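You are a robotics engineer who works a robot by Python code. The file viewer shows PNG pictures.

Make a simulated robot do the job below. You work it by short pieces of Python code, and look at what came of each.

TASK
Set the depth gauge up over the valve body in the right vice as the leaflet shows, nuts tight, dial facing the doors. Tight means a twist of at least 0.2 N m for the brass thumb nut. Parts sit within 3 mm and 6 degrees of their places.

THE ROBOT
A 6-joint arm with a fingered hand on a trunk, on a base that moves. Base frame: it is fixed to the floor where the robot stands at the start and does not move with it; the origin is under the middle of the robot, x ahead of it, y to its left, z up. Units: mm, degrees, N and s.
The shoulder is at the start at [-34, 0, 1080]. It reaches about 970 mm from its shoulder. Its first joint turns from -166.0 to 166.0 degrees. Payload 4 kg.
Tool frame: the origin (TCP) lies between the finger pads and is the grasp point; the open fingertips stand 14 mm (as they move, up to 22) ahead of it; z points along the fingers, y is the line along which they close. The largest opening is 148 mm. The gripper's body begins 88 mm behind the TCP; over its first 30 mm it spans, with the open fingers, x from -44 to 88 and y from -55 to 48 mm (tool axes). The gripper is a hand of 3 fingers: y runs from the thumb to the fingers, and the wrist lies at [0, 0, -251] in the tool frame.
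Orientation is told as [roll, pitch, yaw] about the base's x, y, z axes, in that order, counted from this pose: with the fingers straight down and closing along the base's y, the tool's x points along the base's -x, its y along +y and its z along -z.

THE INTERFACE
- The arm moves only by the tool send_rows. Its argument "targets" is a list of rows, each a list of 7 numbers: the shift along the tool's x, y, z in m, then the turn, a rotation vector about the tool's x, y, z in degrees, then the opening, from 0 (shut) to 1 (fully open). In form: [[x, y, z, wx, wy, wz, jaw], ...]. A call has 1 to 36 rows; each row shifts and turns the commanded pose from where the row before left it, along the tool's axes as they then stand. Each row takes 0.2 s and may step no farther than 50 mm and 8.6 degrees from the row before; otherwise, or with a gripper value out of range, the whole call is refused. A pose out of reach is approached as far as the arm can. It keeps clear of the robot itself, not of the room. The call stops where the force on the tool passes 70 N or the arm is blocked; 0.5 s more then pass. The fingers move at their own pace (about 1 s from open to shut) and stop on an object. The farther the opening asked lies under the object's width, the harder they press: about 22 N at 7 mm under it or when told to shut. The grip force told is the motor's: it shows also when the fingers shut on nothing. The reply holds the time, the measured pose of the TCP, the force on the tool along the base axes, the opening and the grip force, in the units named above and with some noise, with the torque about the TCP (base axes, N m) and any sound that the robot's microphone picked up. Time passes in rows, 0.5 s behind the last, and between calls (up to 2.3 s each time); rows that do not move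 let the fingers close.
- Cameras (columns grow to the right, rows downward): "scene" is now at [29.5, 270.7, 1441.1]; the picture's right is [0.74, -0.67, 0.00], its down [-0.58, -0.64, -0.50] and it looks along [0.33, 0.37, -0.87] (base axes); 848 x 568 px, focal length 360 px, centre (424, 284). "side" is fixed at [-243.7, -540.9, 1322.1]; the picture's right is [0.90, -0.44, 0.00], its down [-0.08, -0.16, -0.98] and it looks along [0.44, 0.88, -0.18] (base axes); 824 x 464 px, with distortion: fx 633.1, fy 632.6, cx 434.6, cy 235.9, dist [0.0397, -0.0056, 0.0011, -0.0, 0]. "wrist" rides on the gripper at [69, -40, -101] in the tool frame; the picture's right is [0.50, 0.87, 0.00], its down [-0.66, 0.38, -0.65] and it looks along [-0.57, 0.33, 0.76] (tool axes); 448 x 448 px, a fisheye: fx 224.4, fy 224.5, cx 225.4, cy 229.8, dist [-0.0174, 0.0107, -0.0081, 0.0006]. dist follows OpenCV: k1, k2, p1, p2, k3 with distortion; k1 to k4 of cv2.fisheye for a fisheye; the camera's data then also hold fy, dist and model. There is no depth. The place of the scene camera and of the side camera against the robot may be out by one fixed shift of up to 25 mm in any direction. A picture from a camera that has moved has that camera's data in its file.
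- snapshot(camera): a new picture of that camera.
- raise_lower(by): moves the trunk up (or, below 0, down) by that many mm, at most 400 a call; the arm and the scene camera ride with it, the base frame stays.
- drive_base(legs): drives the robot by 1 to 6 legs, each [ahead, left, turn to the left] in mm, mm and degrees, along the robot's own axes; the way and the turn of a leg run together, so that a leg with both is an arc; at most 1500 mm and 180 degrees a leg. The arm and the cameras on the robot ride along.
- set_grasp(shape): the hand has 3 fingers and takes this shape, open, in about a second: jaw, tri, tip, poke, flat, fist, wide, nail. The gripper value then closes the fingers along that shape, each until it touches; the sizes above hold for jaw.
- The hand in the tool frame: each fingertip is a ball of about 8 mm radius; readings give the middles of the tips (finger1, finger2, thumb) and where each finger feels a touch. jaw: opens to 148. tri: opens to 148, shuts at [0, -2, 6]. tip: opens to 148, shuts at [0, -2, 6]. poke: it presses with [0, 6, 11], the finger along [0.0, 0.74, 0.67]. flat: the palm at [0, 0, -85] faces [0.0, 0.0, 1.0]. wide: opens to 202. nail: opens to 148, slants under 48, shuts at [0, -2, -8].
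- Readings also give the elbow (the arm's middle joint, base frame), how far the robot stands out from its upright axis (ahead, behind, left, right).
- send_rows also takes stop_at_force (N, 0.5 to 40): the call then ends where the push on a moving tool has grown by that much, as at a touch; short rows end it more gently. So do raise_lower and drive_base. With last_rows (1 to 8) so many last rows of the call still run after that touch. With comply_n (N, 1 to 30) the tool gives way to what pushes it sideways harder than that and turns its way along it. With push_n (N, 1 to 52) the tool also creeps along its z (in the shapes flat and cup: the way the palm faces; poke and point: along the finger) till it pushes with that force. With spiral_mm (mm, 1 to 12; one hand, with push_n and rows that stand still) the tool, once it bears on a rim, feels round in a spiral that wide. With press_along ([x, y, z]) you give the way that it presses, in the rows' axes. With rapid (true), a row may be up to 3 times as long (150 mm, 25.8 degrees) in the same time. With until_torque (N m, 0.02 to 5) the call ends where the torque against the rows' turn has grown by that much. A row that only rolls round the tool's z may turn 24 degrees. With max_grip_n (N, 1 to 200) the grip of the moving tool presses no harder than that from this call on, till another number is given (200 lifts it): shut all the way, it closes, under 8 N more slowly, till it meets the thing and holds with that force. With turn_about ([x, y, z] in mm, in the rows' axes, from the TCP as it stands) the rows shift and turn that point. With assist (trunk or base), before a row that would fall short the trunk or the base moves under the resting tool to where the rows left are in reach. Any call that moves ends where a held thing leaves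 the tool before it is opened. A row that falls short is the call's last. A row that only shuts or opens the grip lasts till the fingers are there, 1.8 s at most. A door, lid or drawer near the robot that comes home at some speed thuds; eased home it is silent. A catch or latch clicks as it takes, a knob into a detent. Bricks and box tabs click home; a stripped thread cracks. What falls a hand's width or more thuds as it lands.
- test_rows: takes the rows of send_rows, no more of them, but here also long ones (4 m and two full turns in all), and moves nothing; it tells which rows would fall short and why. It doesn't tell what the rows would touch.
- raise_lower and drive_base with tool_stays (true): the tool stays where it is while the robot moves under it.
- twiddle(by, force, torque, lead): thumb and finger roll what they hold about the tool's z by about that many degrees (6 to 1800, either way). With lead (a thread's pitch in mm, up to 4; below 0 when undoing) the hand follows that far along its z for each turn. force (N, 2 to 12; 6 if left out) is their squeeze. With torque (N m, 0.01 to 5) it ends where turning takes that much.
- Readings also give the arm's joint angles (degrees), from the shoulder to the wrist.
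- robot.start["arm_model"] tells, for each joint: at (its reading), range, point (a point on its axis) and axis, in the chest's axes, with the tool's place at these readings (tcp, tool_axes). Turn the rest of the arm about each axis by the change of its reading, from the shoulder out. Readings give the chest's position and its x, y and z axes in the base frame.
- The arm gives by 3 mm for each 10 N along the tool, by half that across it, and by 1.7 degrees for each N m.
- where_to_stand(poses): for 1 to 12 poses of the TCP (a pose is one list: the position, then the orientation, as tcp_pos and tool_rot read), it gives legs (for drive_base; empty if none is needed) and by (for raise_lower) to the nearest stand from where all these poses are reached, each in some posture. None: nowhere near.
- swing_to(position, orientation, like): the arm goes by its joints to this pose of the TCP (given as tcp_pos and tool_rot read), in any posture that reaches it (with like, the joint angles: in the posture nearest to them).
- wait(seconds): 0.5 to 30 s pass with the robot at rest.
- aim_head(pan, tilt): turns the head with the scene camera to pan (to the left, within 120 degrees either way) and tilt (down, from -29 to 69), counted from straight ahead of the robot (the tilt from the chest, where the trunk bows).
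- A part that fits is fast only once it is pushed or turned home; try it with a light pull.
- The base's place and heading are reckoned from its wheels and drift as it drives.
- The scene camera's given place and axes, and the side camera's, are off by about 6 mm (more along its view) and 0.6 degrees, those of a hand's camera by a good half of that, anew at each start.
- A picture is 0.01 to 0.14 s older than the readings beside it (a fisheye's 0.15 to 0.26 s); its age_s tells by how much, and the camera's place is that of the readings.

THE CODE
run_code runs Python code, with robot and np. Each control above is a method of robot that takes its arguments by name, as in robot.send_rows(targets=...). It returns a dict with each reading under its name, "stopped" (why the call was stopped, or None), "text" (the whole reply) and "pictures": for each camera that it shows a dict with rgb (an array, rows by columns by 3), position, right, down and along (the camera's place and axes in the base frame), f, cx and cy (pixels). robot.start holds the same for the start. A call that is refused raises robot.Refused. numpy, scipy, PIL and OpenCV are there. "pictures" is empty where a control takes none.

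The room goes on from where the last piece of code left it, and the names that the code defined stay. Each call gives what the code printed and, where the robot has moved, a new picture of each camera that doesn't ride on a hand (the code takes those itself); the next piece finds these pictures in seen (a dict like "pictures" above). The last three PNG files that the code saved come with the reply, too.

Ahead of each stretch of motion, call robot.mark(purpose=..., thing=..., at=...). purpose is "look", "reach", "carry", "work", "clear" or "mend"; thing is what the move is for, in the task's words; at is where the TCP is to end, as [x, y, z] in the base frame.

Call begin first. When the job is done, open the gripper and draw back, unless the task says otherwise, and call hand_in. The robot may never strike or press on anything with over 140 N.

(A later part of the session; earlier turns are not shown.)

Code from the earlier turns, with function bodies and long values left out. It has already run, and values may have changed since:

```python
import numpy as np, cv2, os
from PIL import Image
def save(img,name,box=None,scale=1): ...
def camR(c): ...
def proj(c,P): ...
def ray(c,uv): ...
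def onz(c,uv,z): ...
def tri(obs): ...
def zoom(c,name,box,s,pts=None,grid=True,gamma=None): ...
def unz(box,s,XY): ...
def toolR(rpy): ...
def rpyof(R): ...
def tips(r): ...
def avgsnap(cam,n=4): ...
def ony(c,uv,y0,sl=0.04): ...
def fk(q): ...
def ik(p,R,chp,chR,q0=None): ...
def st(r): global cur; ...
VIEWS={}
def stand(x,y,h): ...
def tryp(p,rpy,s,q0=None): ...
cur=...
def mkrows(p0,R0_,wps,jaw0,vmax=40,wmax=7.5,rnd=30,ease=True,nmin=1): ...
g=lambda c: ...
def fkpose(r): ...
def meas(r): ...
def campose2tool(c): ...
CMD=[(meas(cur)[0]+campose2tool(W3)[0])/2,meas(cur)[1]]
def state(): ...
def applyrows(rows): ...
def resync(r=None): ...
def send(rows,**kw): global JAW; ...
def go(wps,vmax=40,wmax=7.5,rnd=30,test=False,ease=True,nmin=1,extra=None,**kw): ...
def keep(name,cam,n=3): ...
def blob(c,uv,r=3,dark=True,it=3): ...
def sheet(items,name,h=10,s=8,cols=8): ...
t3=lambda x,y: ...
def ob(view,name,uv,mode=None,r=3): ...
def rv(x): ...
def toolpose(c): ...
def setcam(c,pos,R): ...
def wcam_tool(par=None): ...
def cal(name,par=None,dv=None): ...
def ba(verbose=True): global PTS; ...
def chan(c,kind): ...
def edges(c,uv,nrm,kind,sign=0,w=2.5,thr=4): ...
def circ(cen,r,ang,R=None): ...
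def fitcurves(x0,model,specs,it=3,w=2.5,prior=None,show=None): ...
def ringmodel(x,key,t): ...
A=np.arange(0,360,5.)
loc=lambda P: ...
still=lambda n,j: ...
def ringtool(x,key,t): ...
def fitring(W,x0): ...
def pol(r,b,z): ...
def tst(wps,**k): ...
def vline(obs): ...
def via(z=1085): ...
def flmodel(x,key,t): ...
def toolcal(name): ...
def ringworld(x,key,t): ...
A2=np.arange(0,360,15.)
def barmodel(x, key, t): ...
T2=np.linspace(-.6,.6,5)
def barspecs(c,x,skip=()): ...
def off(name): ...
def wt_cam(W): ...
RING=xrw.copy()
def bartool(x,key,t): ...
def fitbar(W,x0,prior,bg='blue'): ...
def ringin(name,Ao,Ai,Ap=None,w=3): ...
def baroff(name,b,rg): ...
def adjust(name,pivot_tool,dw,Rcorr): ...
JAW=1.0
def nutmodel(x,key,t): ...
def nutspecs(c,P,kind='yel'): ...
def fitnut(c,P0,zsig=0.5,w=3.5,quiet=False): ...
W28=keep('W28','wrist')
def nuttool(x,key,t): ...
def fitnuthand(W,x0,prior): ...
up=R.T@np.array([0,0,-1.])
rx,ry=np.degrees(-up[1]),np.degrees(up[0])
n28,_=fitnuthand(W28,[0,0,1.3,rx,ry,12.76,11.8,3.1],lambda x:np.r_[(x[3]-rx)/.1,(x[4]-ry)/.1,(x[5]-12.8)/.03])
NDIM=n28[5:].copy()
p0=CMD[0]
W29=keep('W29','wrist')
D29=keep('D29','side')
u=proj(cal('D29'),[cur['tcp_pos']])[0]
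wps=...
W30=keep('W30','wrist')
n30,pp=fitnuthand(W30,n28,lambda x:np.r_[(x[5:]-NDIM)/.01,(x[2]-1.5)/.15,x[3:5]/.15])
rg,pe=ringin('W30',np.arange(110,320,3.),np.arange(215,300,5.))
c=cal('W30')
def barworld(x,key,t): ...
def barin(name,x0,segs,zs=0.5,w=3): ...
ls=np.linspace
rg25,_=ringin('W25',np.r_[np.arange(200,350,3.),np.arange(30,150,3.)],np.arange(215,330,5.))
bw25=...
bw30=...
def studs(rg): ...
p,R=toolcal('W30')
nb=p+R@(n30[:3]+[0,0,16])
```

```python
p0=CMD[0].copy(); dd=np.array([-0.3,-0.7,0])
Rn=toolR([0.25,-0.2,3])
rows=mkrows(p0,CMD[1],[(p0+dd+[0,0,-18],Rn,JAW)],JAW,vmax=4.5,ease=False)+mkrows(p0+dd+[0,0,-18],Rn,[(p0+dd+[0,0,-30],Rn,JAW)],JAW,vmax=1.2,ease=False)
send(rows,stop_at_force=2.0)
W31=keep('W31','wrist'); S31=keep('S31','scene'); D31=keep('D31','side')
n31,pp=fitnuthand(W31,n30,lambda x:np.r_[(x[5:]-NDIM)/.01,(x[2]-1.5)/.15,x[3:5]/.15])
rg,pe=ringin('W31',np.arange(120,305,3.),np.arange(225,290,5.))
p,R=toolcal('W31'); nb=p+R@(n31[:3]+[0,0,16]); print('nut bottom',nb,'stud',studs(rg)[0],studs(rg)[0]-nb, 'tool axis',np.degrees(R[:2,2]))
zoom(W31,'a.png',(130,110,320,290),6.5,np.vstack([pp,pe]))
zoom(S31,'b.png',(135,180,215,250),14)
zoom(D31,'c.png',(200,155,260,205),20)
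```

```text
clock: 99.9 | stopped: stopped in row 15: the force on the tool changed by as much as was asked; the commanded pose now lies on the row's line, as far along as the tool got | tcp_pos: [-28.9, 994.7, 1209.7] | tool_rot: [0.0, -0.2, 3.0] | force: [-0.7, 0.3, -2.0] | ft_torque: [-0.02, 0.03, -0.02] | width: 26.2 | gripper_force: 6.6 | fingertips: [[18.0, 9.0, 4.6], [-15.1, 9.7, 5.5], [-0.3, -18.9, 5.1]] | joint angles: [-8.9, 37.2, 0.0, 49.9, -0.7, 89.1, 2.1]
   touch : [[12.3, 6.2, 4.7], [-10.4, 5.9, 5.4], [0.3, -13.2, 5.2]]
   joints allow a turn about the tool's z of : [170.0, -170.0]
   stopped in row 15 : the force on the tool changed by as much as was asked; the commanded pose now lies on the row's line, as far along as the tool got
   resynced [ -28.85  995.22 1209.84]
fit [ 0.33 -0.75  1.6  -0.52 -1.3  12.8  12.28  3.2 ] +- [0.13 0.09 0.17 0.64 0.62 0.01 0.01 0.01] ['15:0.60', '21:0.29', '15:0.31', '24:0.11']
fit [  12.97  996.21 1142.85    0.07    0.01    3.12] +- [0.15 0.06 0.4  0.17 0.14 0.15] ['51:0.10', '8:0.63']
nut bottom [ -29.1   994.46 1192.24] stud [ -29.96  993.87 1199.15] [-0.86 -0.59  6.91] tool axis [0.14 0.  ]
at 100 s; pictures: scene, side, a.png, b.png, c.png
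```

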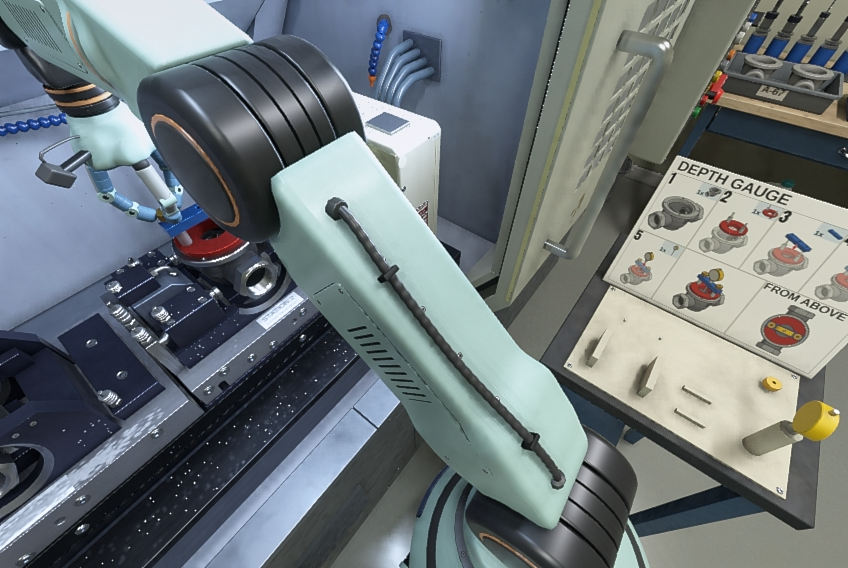

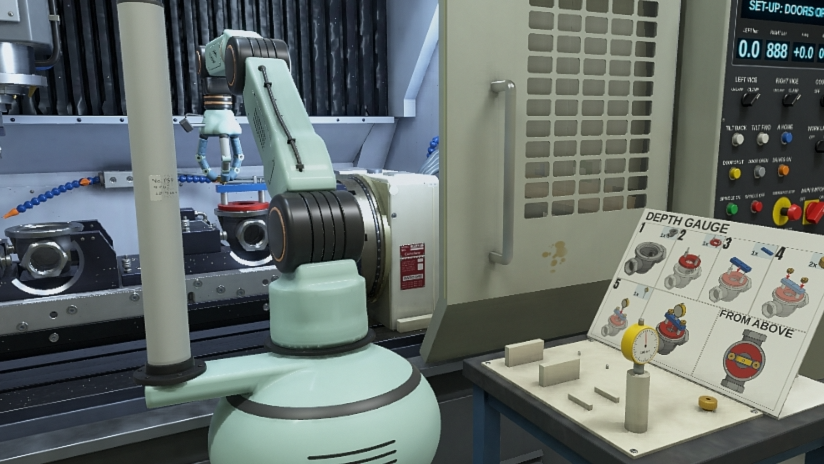

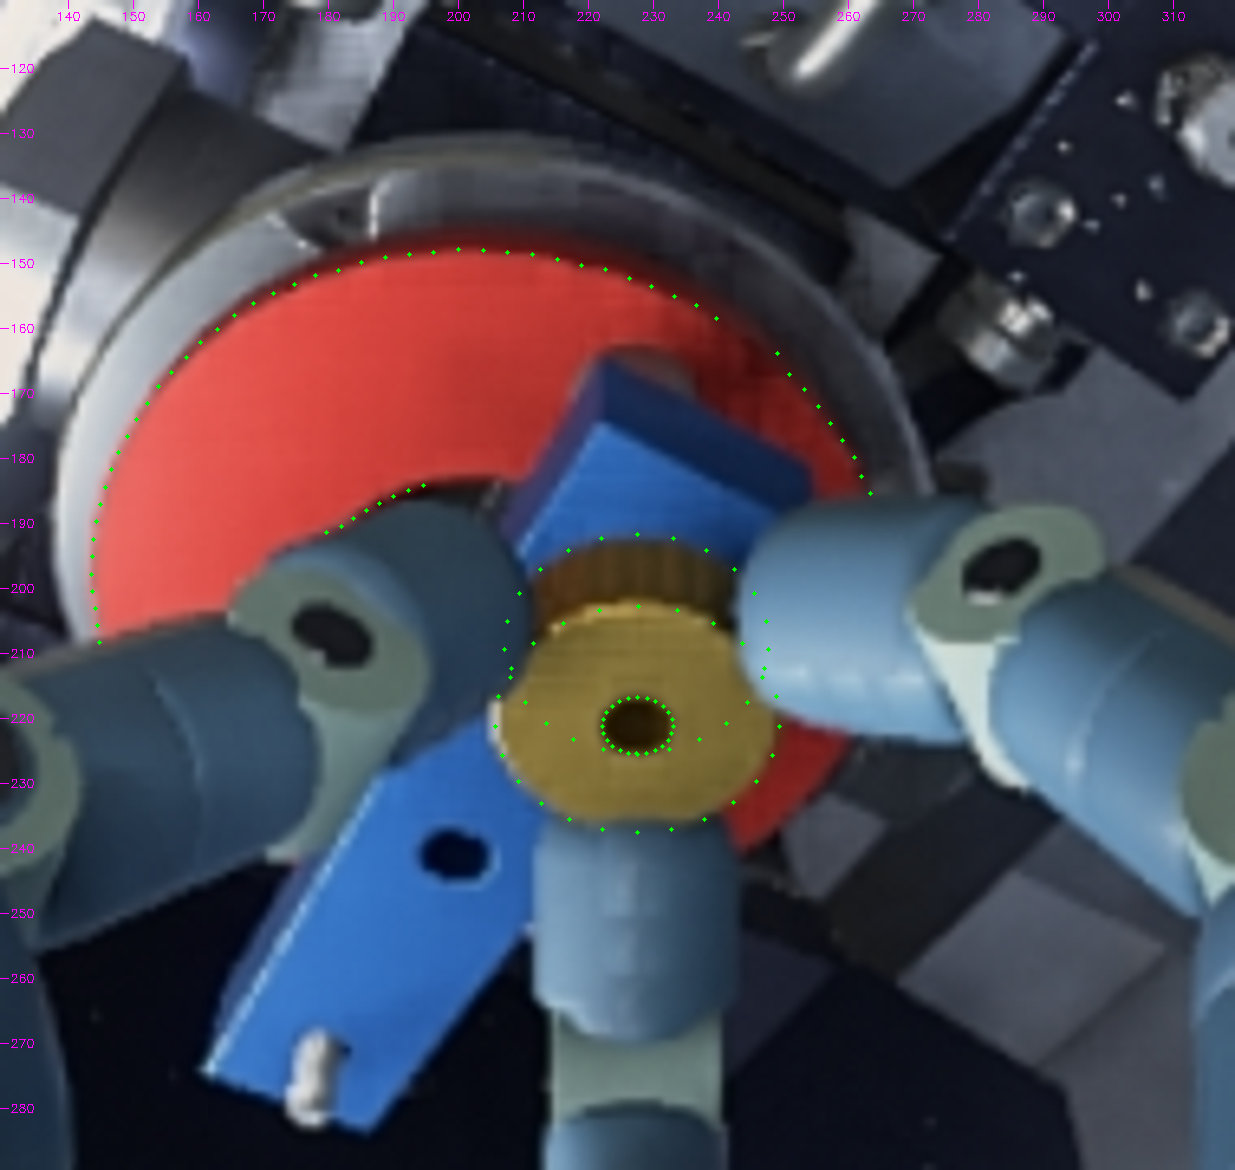

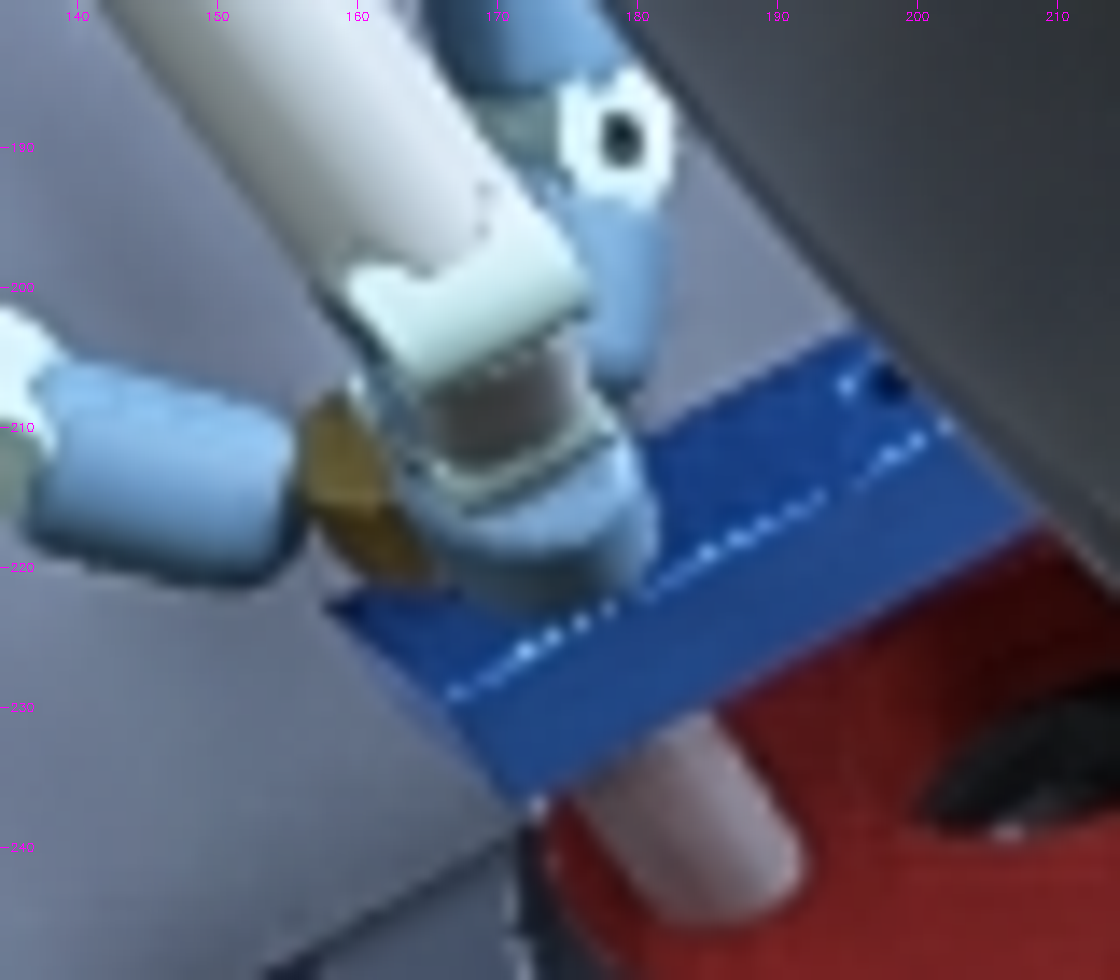

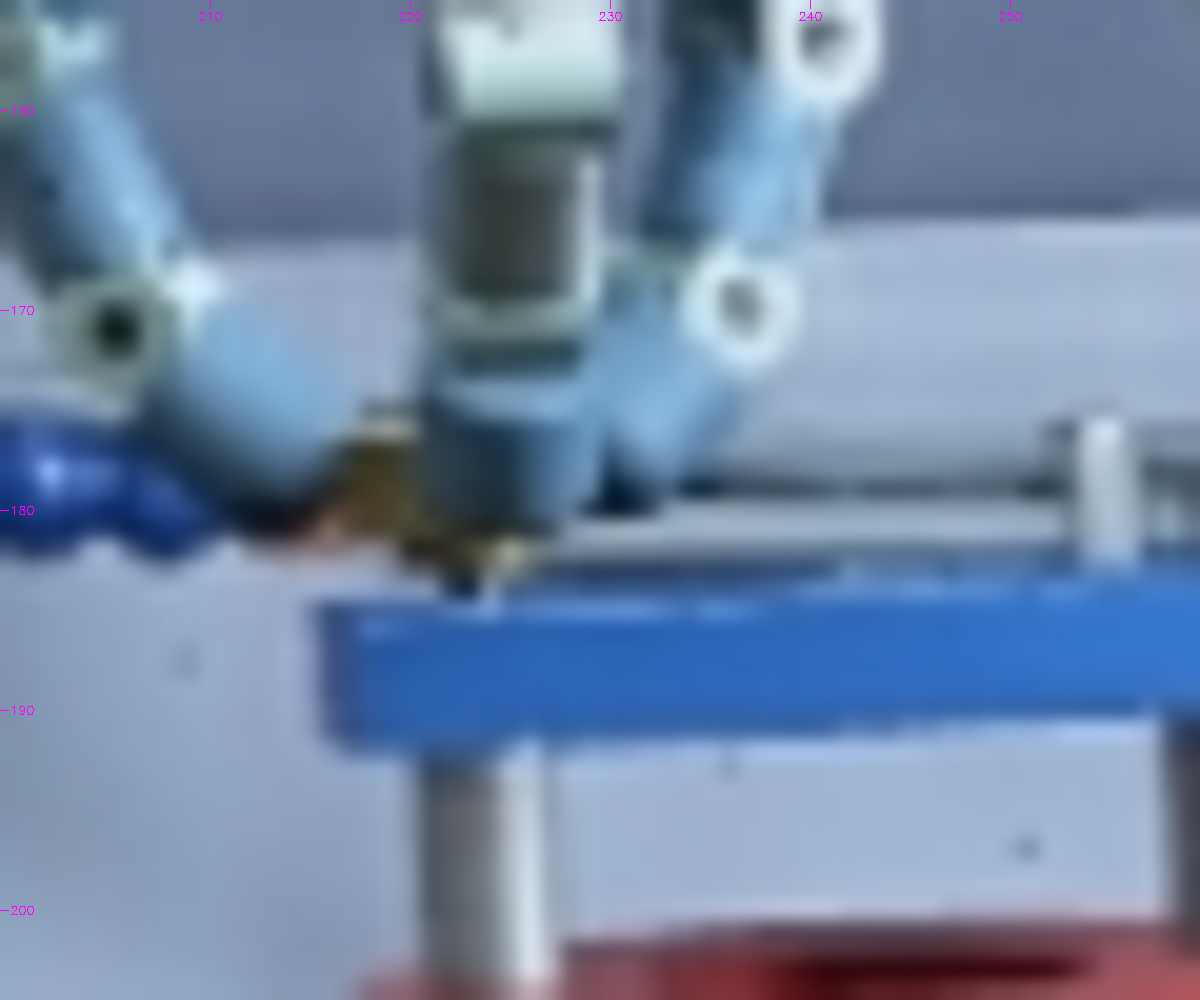

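```python
robot.mark(purpose='work',thing='brass thumb nut',at=[-29,994.5,1204])
r=robot.twiddle(by=720,force=6,torque=0.12,lead=1.0); print(r['text']); cur=r; resync(r)
W32=keep('W32','wrist'); S32=keep('S32','scene'); D32=keep('D32','side')
zoom(W32,'a.png',(130,110,320,290),6.5)
zoom(D32,'c.png',(200,155,260,205),20)
```

```text
clock: 145.8
tcp_pos: [-31.4, 995.9, 1219.0]
tool_rot: [0.0, -0.1, 32.5]
force: [-2.1, 0.2, -0.5]
mean force: [-1.43, 1.61, 1.01]
ft_torque: [0.01, -0.01, -0.01]
width: 4.8
gripper_force: 6.2
shape: tip
fingertips: [[12.6, 3.1, 7.0], [-11.7, 4.1, 6.5], [0.5, -3.6, 2.8]]
touch: [[11.5, 1.0, 14.3], [-12.0, 0.9, 15.3], -]
joint angles: [-9.2, 37.8, 0.0, 47.3, -0.7, 91.2, -27.3]
elbow: [-0.2, 652.2, 1421.6]
trunk travel left (down, up): [-318.0, -1.0]
robot x, y, heading: [18.8, 381.9, 86.2]
stands out: [663.0, 260.0, 354.0, 260.0]
chest position: [19.7, 346.1, 1170.7]
chest axes: [[0.0683, 0.9955, -0.0658], [-0.9977, 0.0684, -0.0001], [0.0044, 0.0657, 0.9978]]
head pan, tilt: [-45.0, 50.1]
fingers rolled: 690.0
strokes: 5
stopped: the grip shut on nothing
at 146 s; pictures: scene, side, a.png, c.png
```

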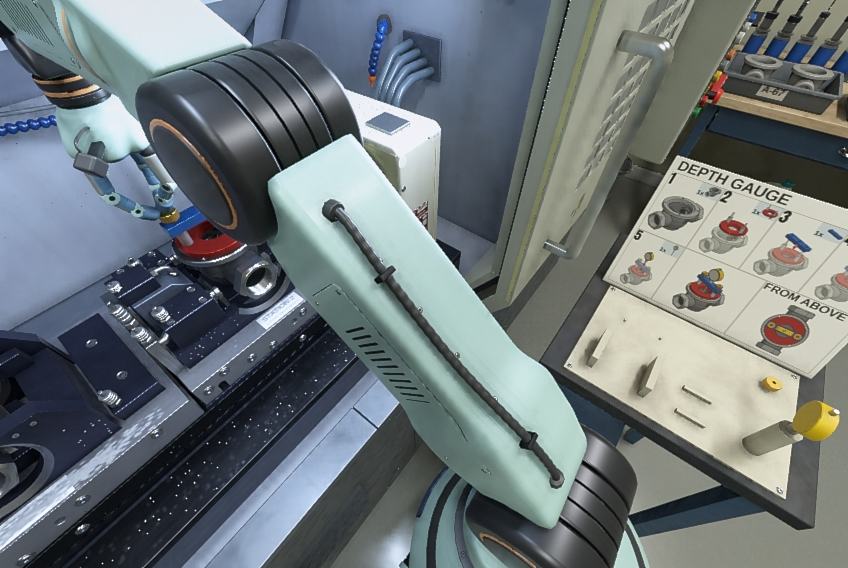

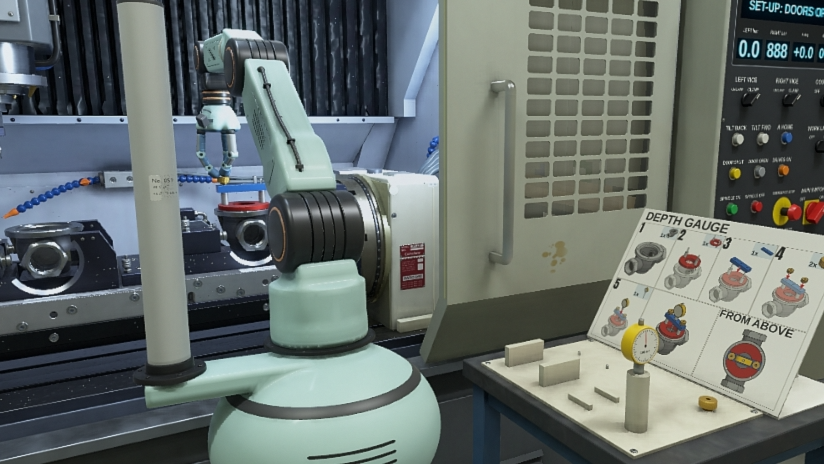

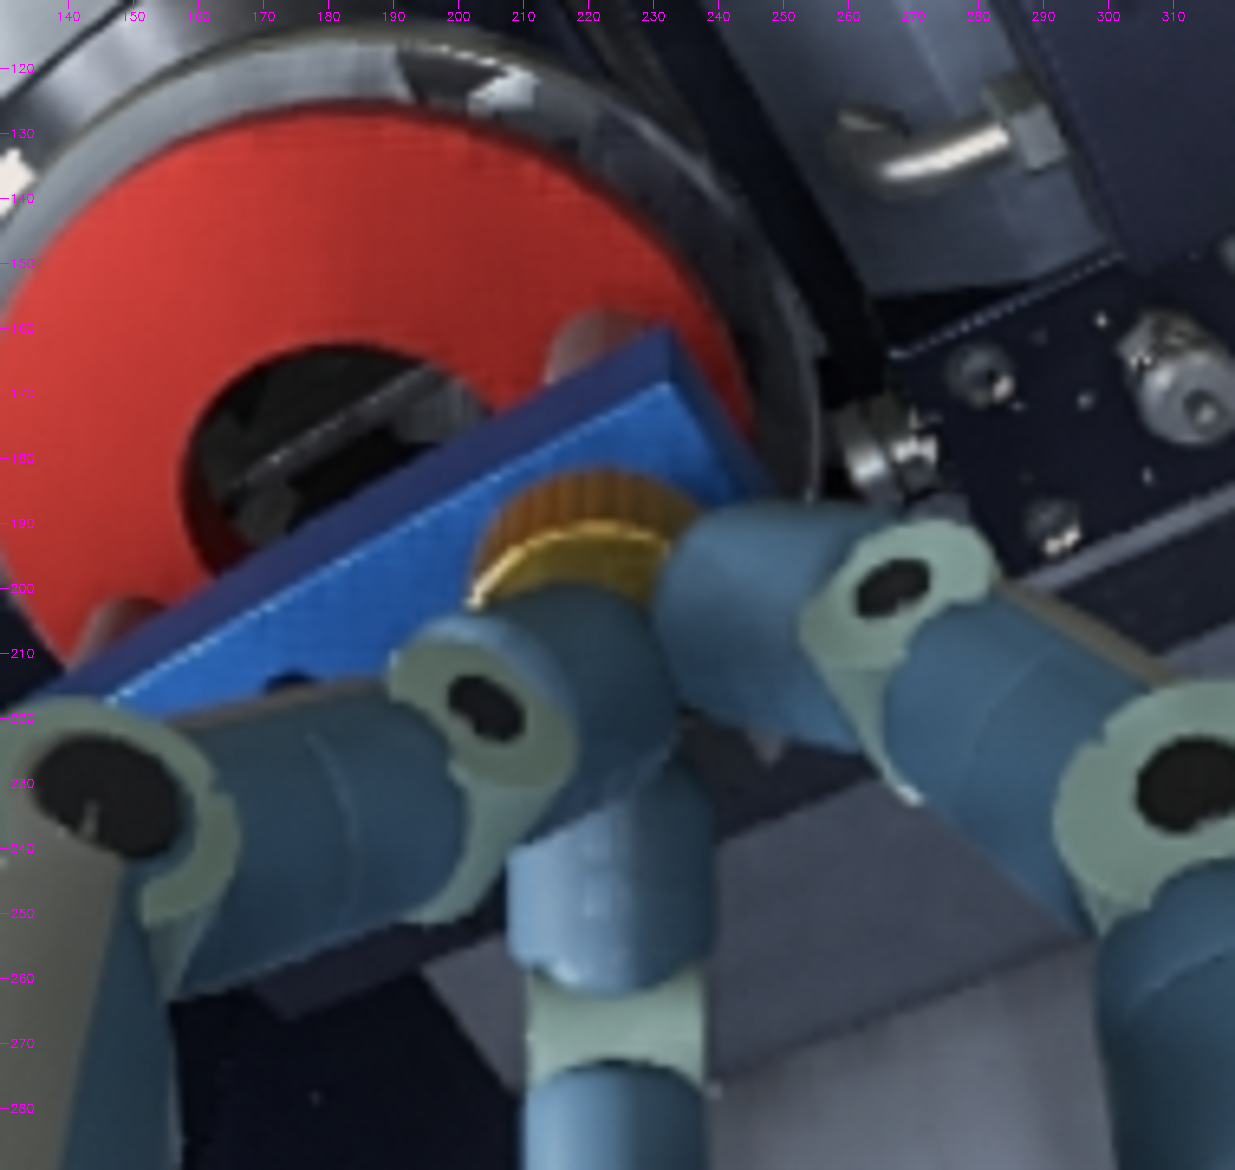

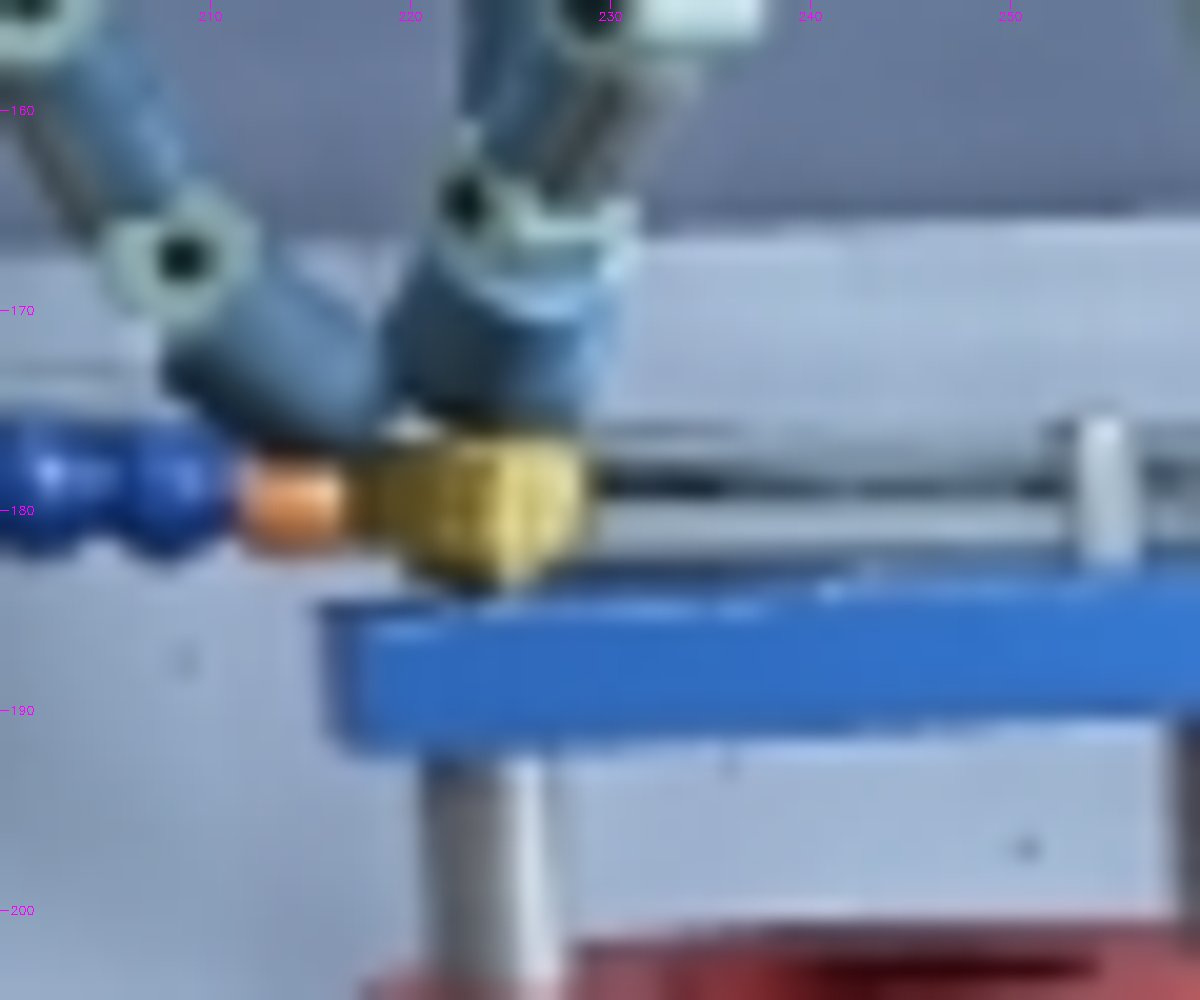

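```python
robot.mark(purpose='mend',thing='brass thumb nut',at=[-29,994.3,1205])
JAW=0.26
def rollrows(deg,jaw,step=22,dz=0.0):
    n=int(np.ceil(abs(deg)/step)); return [[0,0,dz/n/1000,0,0,deg/n,float(jaw)] for i in range(n)]
p0,R0_=state()
Rn=toolR([0,0,32.5+34])
rows=[[0,0,-0.001,0,0,0,0.26]]+still(2,0.26)+mkrows(p0+[0,0,1],R0_,[([-29,994.3,1215],toolR([0,0,45]),0.26),([-29,994.3,1205.5],Rn,0.26)],0.26,vmax=4,wmax=7.5,ease=False)
rows+=rollrows(-(160-66.5),0.26)+still(2,0.26)
send(rows)
W33=keep('W33','wrist'); S33=keep('S33','scene'); D33=keep('D33','side')
c=cal('W33')
zoom(W33,'a.png',(130,110,320,290),6.5,np.vstack([proj(c,circ([-29,994.3,1204.5],12.8,A2)),proj(wcam_tool(),cur['fingertips'])]))
zoom(D33,'c.png',(200,155,260,205),20)
```

```text
clock: 149.7 | stopped: None | tcp_pos: [-28.7, 992.4, 1205.7] | tool_rot: [0.2, 0.0, 159.9] | force: [-0.6, 0.1, 0.0] | ft_torque: [0.01, 0.02, 0.0] | width: 37.9 | gripper_force: 0.1 | fingertips: [[24.0, 13.4, 5.1], [-23.8, 13.6, 5.8], [0.1, -26.9, 6.5]] | joint angles: [-8.8, 37.0, 0.0, 51.0, -0.5, 88.5, -155.0]
   mean force : [-0.26, -0.18, -0.18]
   joints allow a turn about the tool's z of : [320.0, -10.0]
   cmd [ -29.   994.3 1205.5] [  0.   0. 160.] meas-cmd [ 0.3 -1.9  0.2]
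at 150 s; pictures: scene, side, a.png, c.png
```

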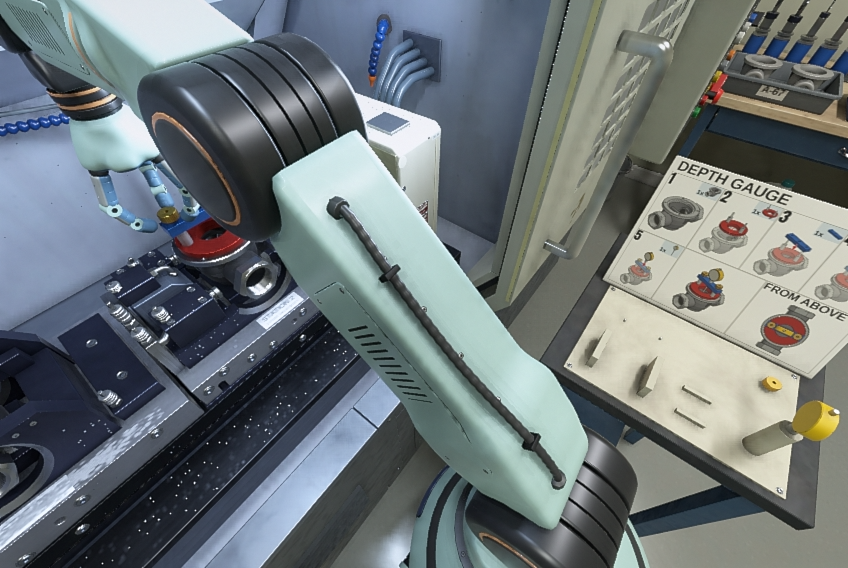

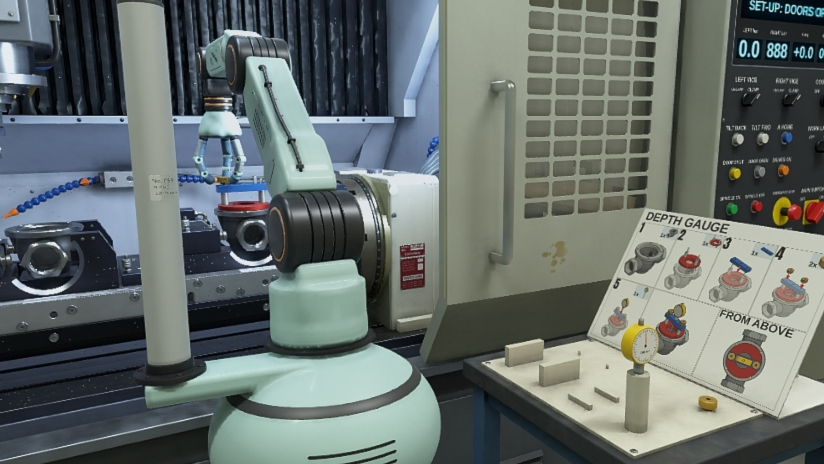

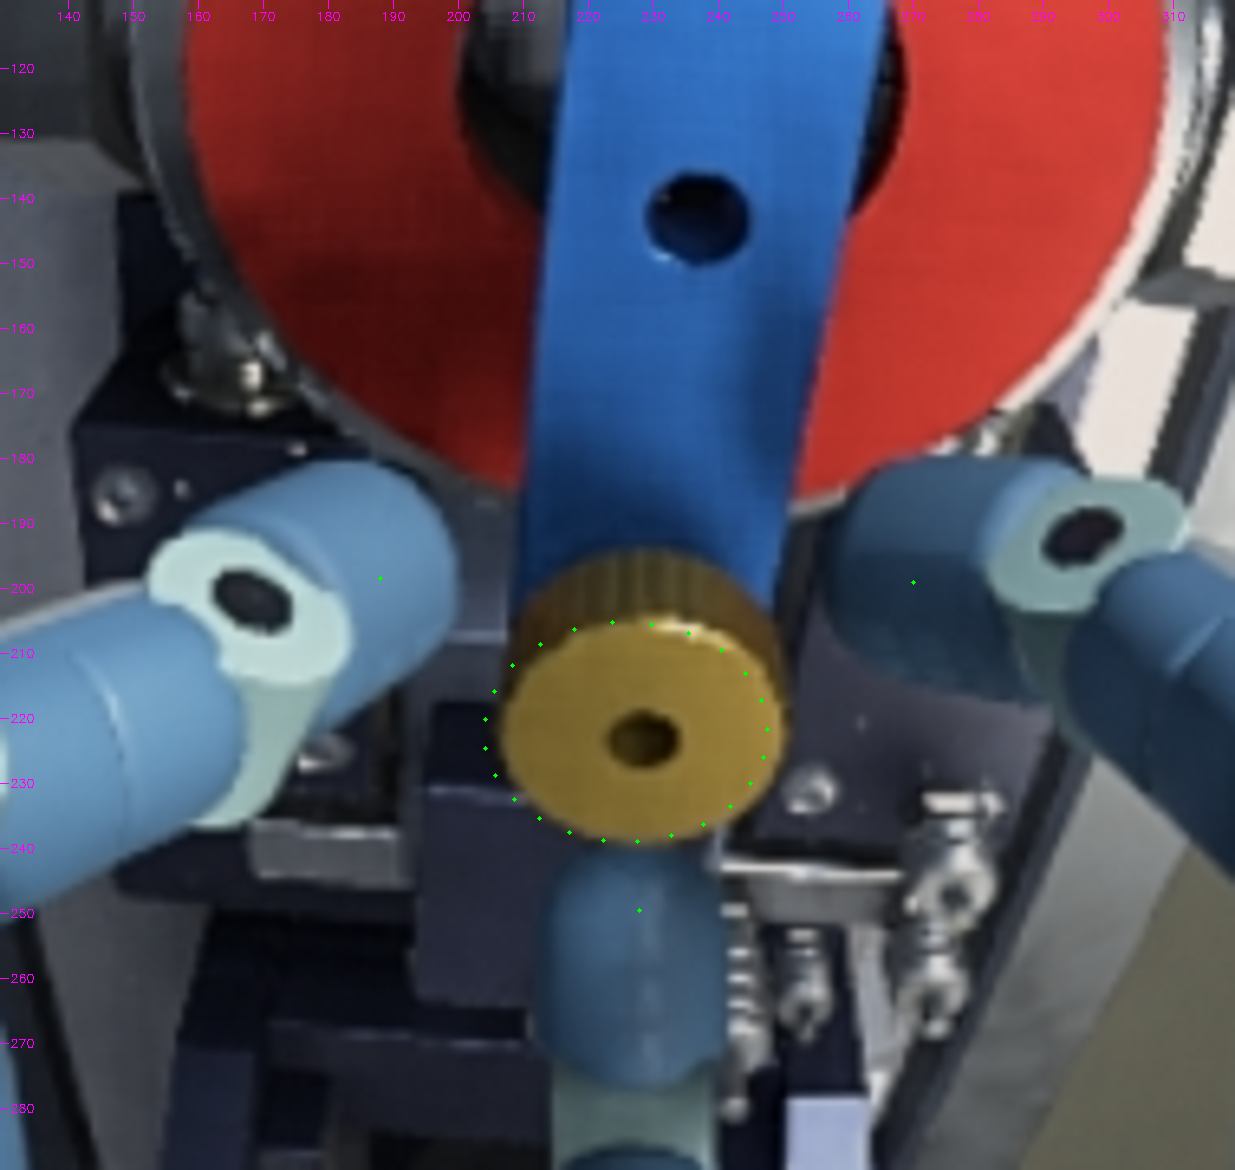

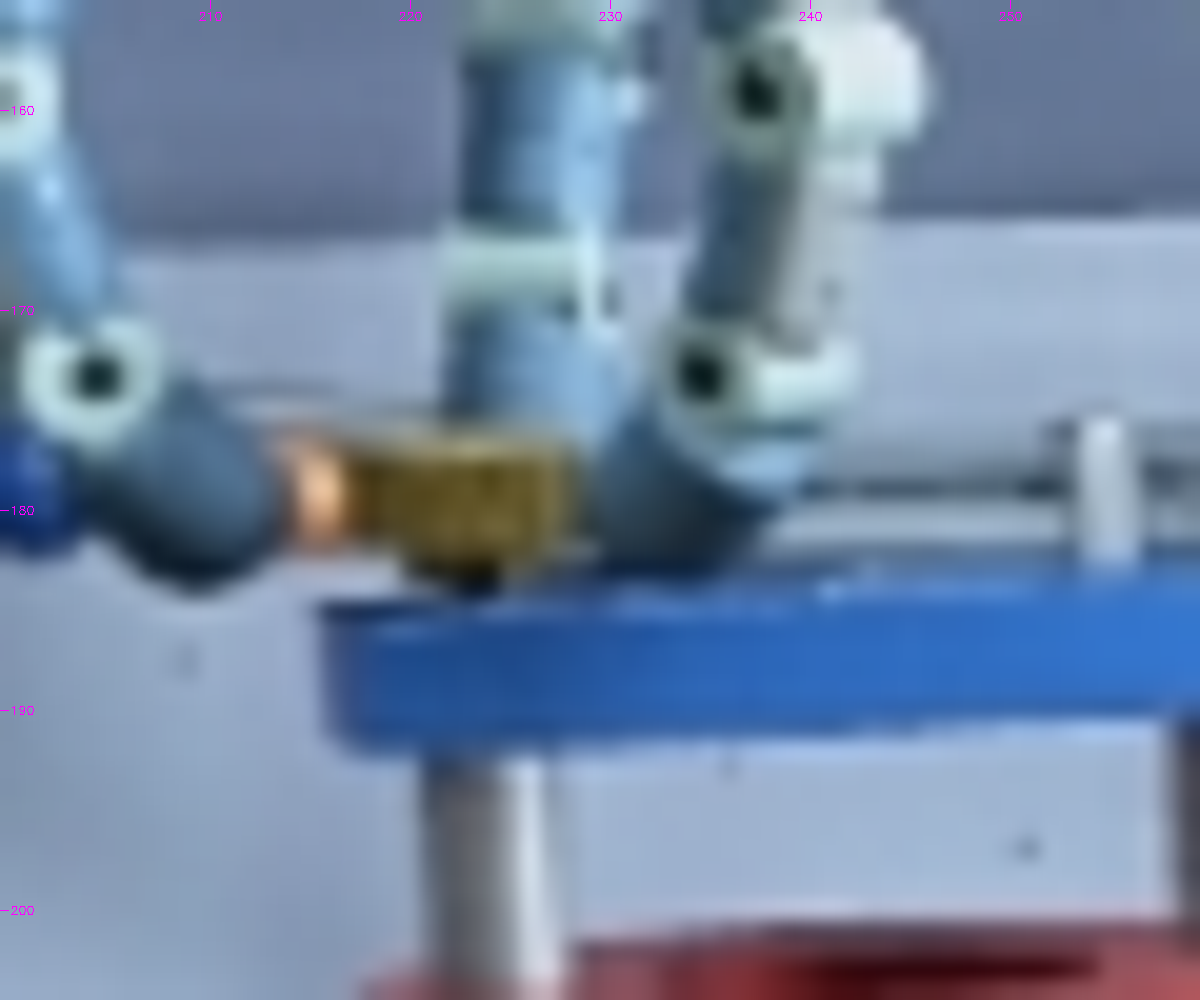

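```python
import inspect
keep('W34','wrist'); keep('D34','side'); keep('S34','scene')
zoom(VIEWS['W34'],'a.png',(130,130,330,330),4.5)
zoom(VIEWS['D34'],'b.png',(180,130,300,220),8)
save(VIEWS['D34'],'c.png') if False else Image.fromarray(VIEWS['D34']['rgb'].astype(np.uint8)).save('c.png')
print(cur['text'])
```

```text
clock: 149.7
tcp_pos: [-28.7, 992.4, 1205.7]
tool_rot: [0.2, 0.0, 159.9]
force: [-0.6, 0.1, 0.0]
mean force: [-0.26, -0.18, -0.18]
ft_torque: [0.01, 0.02, 0.0]
width: 37.9
gripper_force: 0.1
shape: tip
fingertips: [[24.0, 13.4, 5.1], [-23.8, 13.6, 5.8], [0.1, -26.9, 6.5]]
joint angles: [-8.8, 37.0, 0.0, 51.0, -0.5, 88.5, -155.0]
elbow: [0.7, 647.0, 1428.2]
joints allow a turn about the tool's z of: [320.0, -10.0]
trunk travel left (down, up): [-318.0, -1.0]
robot x, y, heading: [18.8, 381.9, 86.2]
stands out: [676.0, 260.0, 354.0, 260.0]
chest position: [19.8, 345.9, 1170.7]
chest axes: [[0.0683, 0.9955, -0.0657], [-0.9977, 0.0684, 0.0], [0.0045, 0.0655, 0.9978]]
head pan, tilt: [-45.0, 50.1]
at 150 s; pictures: a.png, b.png, c.png
```

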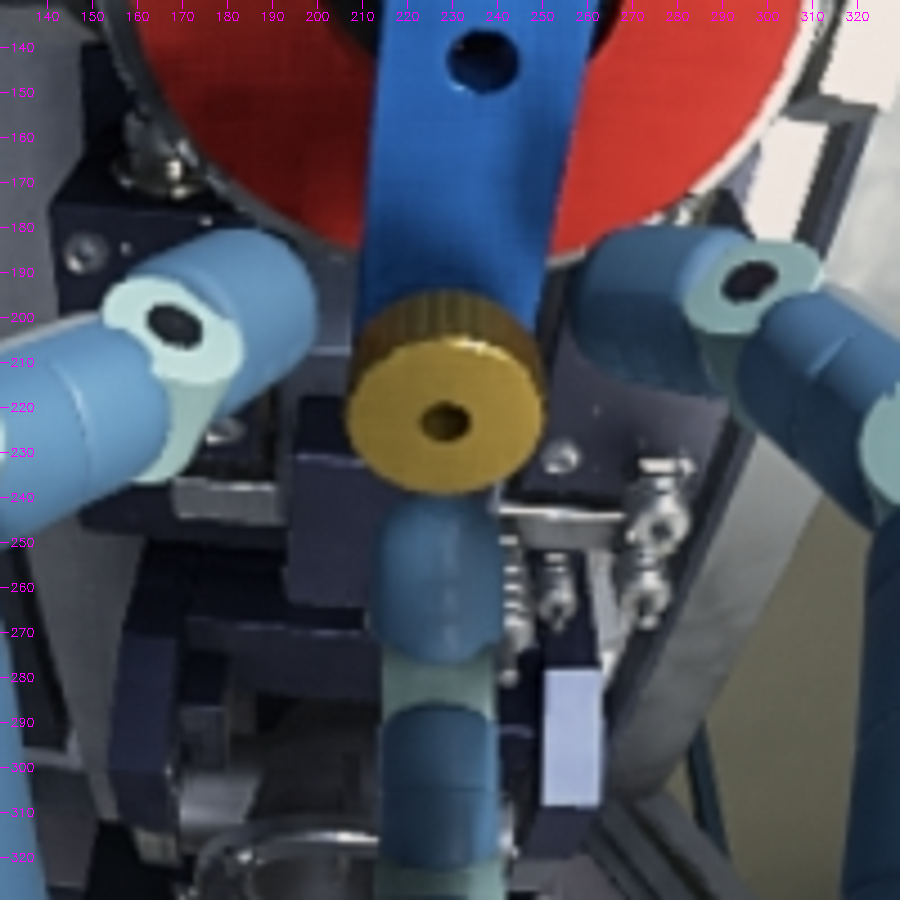

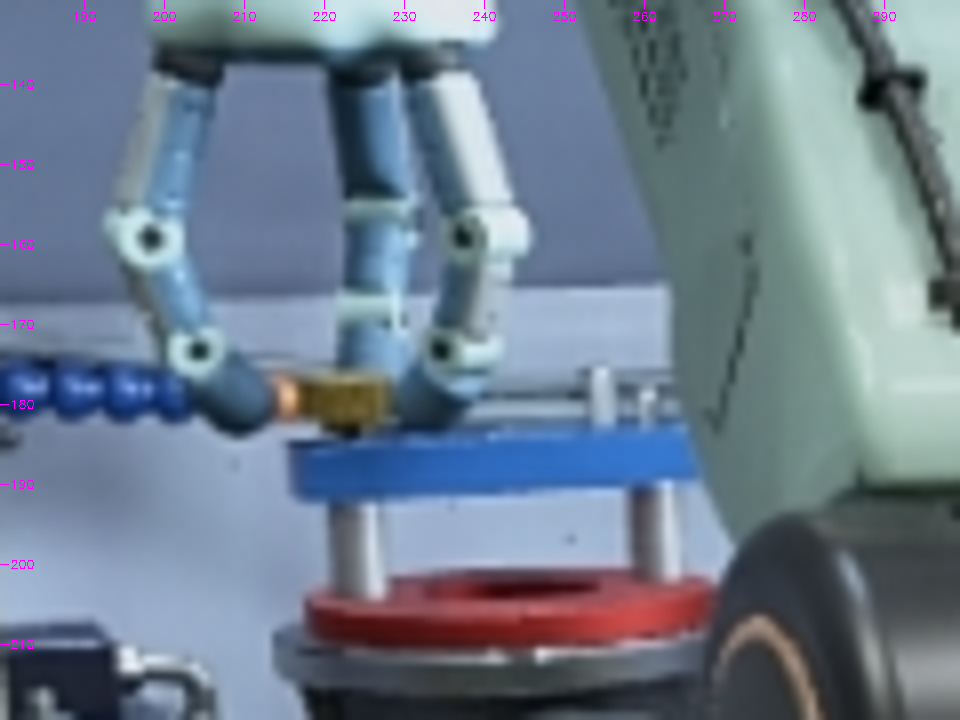

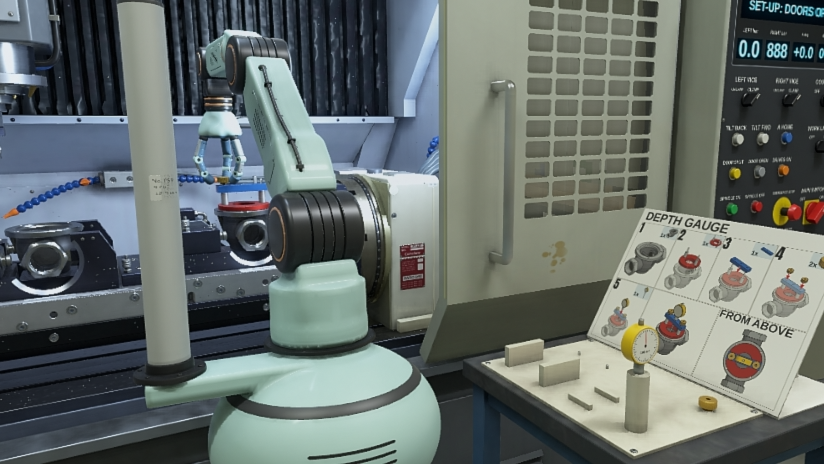

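```python
robot.mark(purpose='work',thing='brass thumb nut on the left stud',at=[-29,994.3,1204.2])
r=send([[0,0,0.0013,0,0,0,0.26],[0,0,0,0,0,0,0.08]],max_grip_n=12)
print(r['text'])
keep('W35','wrist')
zoom(VIEWS['W35'],'a.png',(130,130,330,330),4.5)
```

```text
clock: 151.4 | stopped: None | tcp_pos: [-27.9, 991.6, 1204.1] | tool_rot: [0.2, 0.0, 159.9] | force: [0.0, -0.6, -1.4] | ft_torque: [0.0, 0.0, -0.01] | width: 23.0 | gripper_force: 12.2 | fingertips: [[16.2, 9.4, 5.8], [-16.3, 9.3, 5.2], [0.0, -18.5, 4.9]] | joint angles: [-8.8, 36.7, 0.0, 51.8, -0.5, 87.9, -155.0]
   touch : [[11.6, 6.7, 6.2], [-11.2, 5.8, 5.5], [-0.9, -13.6, 5.1]]
   joints allow a turn about the tool's z of : [320.0, -10.0]
   cmd [ -29.   994.3 1204.2] [  0.   0. 160.] meas-cmd [ 1.1 -2.7 -0.1]
clock: 151.4
tcp_pos: [-27.9, 991.6, 1204.1]
tool_rot: [0.2, 0.0, 159.9]
force: [0.0, -0.6, -1.4]
ft_torque: [0.0, 0.0, -0.01]
width: 23.0
gripper_force: 12.2
shape: tip
fingertips: [[16.2, 9.4, 5.8], [-16.3, 9.3, 5.2], [0.0, -18.5, 4.9]]
touch: [[11.6, 6.7, 6.2], [-11.2, 5.8, 5.5], [-0.9, -13.6, 5.1]]
joint angles: [-8.8, 36.7, 0.0, 51.8, -0.5, 87.9, -155.0]
elbow: [3.3, 650.1, 1432.3]
joints allow a turn about the tool's z of: [320.0, -10.0]
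trunk travel left (down, up): [-318.0, -1.0]
robot x, y, heading: [18.8, 381.9, 86.2]
stands out: [669.0, 260.0, 354.0, 260.0]
chest position: [19.8, 346.2, 1170.7]
chest axes: [[0.0683, 0.9955, -0.0659], [-0.9977, 0.0684, 0.0], [0.0045, 0.0658, 0.9978]]
head pan, tilt: [-45.0, 50.1]
at 151 s; pictures: scene, side, a.png
```

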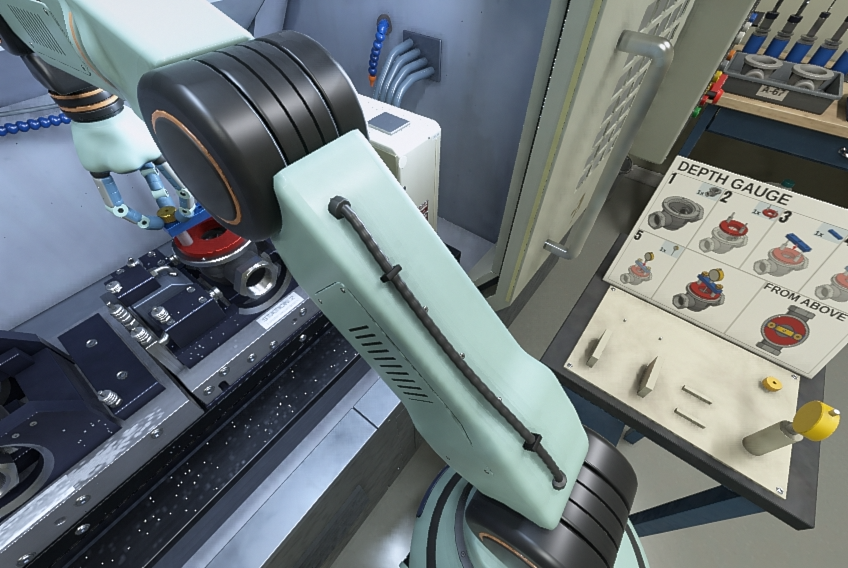

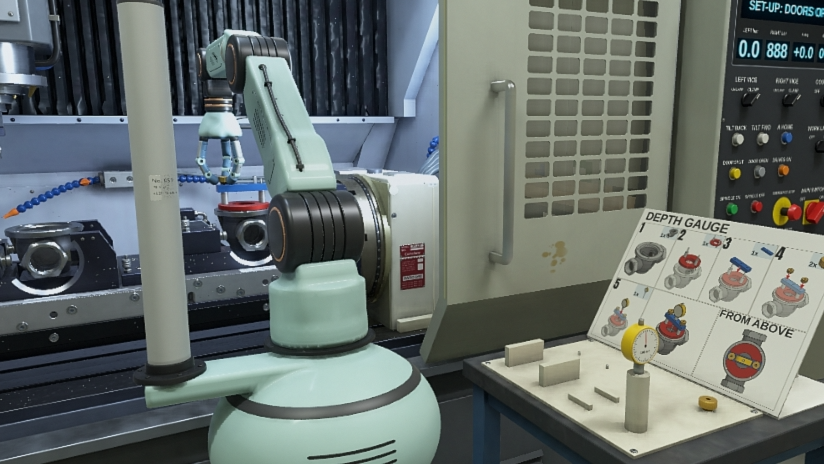

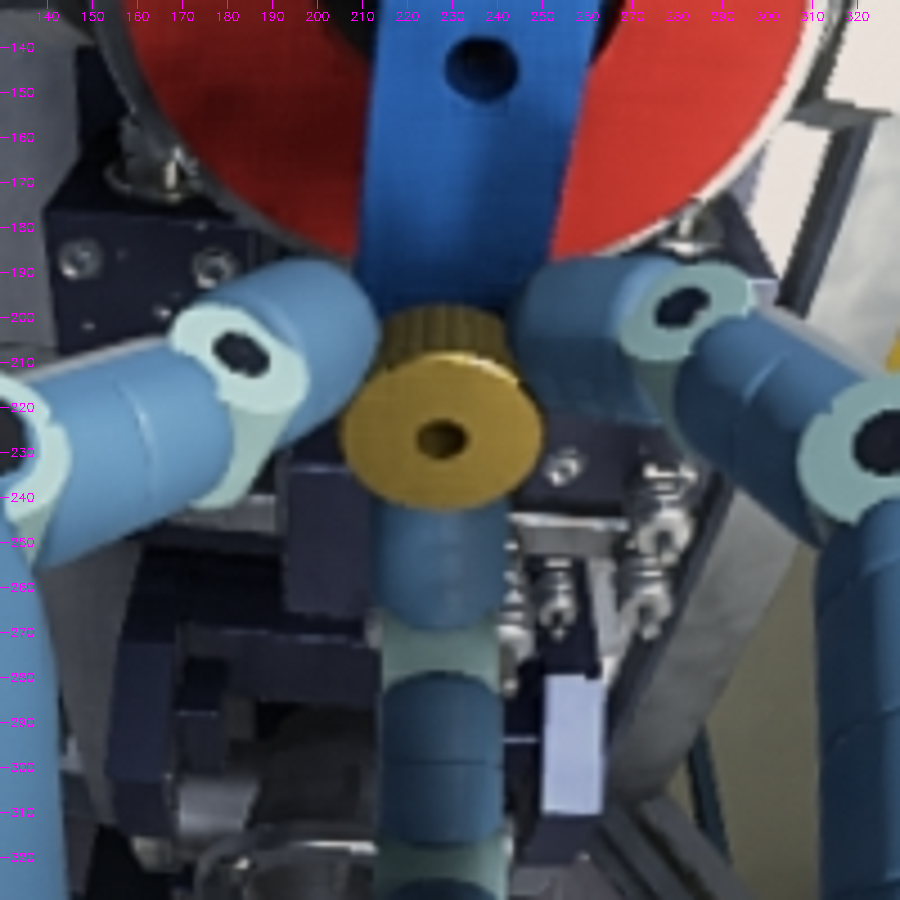

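```python
r=send(rollrows(300,0.08,step=20),until_torque=0.3)
print(r['text'])
keep('W36','wrist'); keep('D36','side')
zoom(VIEWS['W36'],'a.png',(130,130,330,330),4.5)
zoom(VIEWS['D36'],'b.png',(180,130,300,220),8)
```

```text
clock: 154.9 | stopped: None | tcp_pos: [-28.0, 992.1, 1204.0] | tool_rot: [0.0, 0.3, -140.2] | force: [0.2, -0.1, 0.8] | ft_torque: [0.02, -0.01, 0.05] | width: 22.8 | gripper_force: 8.6 | fingertips: [[15.2, 7.9, 6.8], [-16.3, 9.3, 5.2], [0.0, -18.5, 4.9]] | joint angles: [-8.9, 36.6, 0.0, 52.1, -0.7, 87.5, 145.2]
   touch : [[12.4, 6.2, 6.0], [-10.8, 6.5, 4.3], [0.4, -12.2, 5.4]]
   joints allow a turn about the tool's z of : [20.0, -310.0]
   cmd [ -29.   994.3 1204.2] [   0.    0. -140.] meas-cmd [ 1.  -2.2 -0.2]
clock: 154.9
tcp_pos: [-28.0, 992.1, 1204.0]
tool_rot: [0.0, 0.3, -140.2]
force: [0.2, -0.1, 0.8]
ft_torque: [0.02, -0.01, 0.05]
width: 22.8
gripper_force: 8.6
shape: tip
fingertips: [[15.2, 7.9, 6.8], [-16.3, 9.3, 5.2], [0.0, -18.5, 4.9]]
touch: [[12.4, 6.2, 6.0], [-10.8, 6.5, 4.3], [0.4, -12.2, 5.4]]
joint angles: [-8.9, 36.6, 0.0, 52.1, -0.7, 87.5, 145.2]
elbow: [4.4, 645.4, 1429.5]
joints allow a turn about the tool's z of: [20.0, -310.0]
trunk travel left (down, up): [-318.0, -1.0]
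robot x, y, heading: [18.8, 381.9, 86.2]
stands out: [712.0, 260.0, 354.0, 260.0]
chest position: [19.7, 346.3, 1170.7]
chest axes: [[0.0683, 0.9955, -0.066], [-0.9977, 0.0684, -0.0001], [0.0044, 0.0658, 0.9978]]
head pan, tilt: [-45.0, 50.1]
at 155 s; pictures: scene, side, a.png, b.png
```

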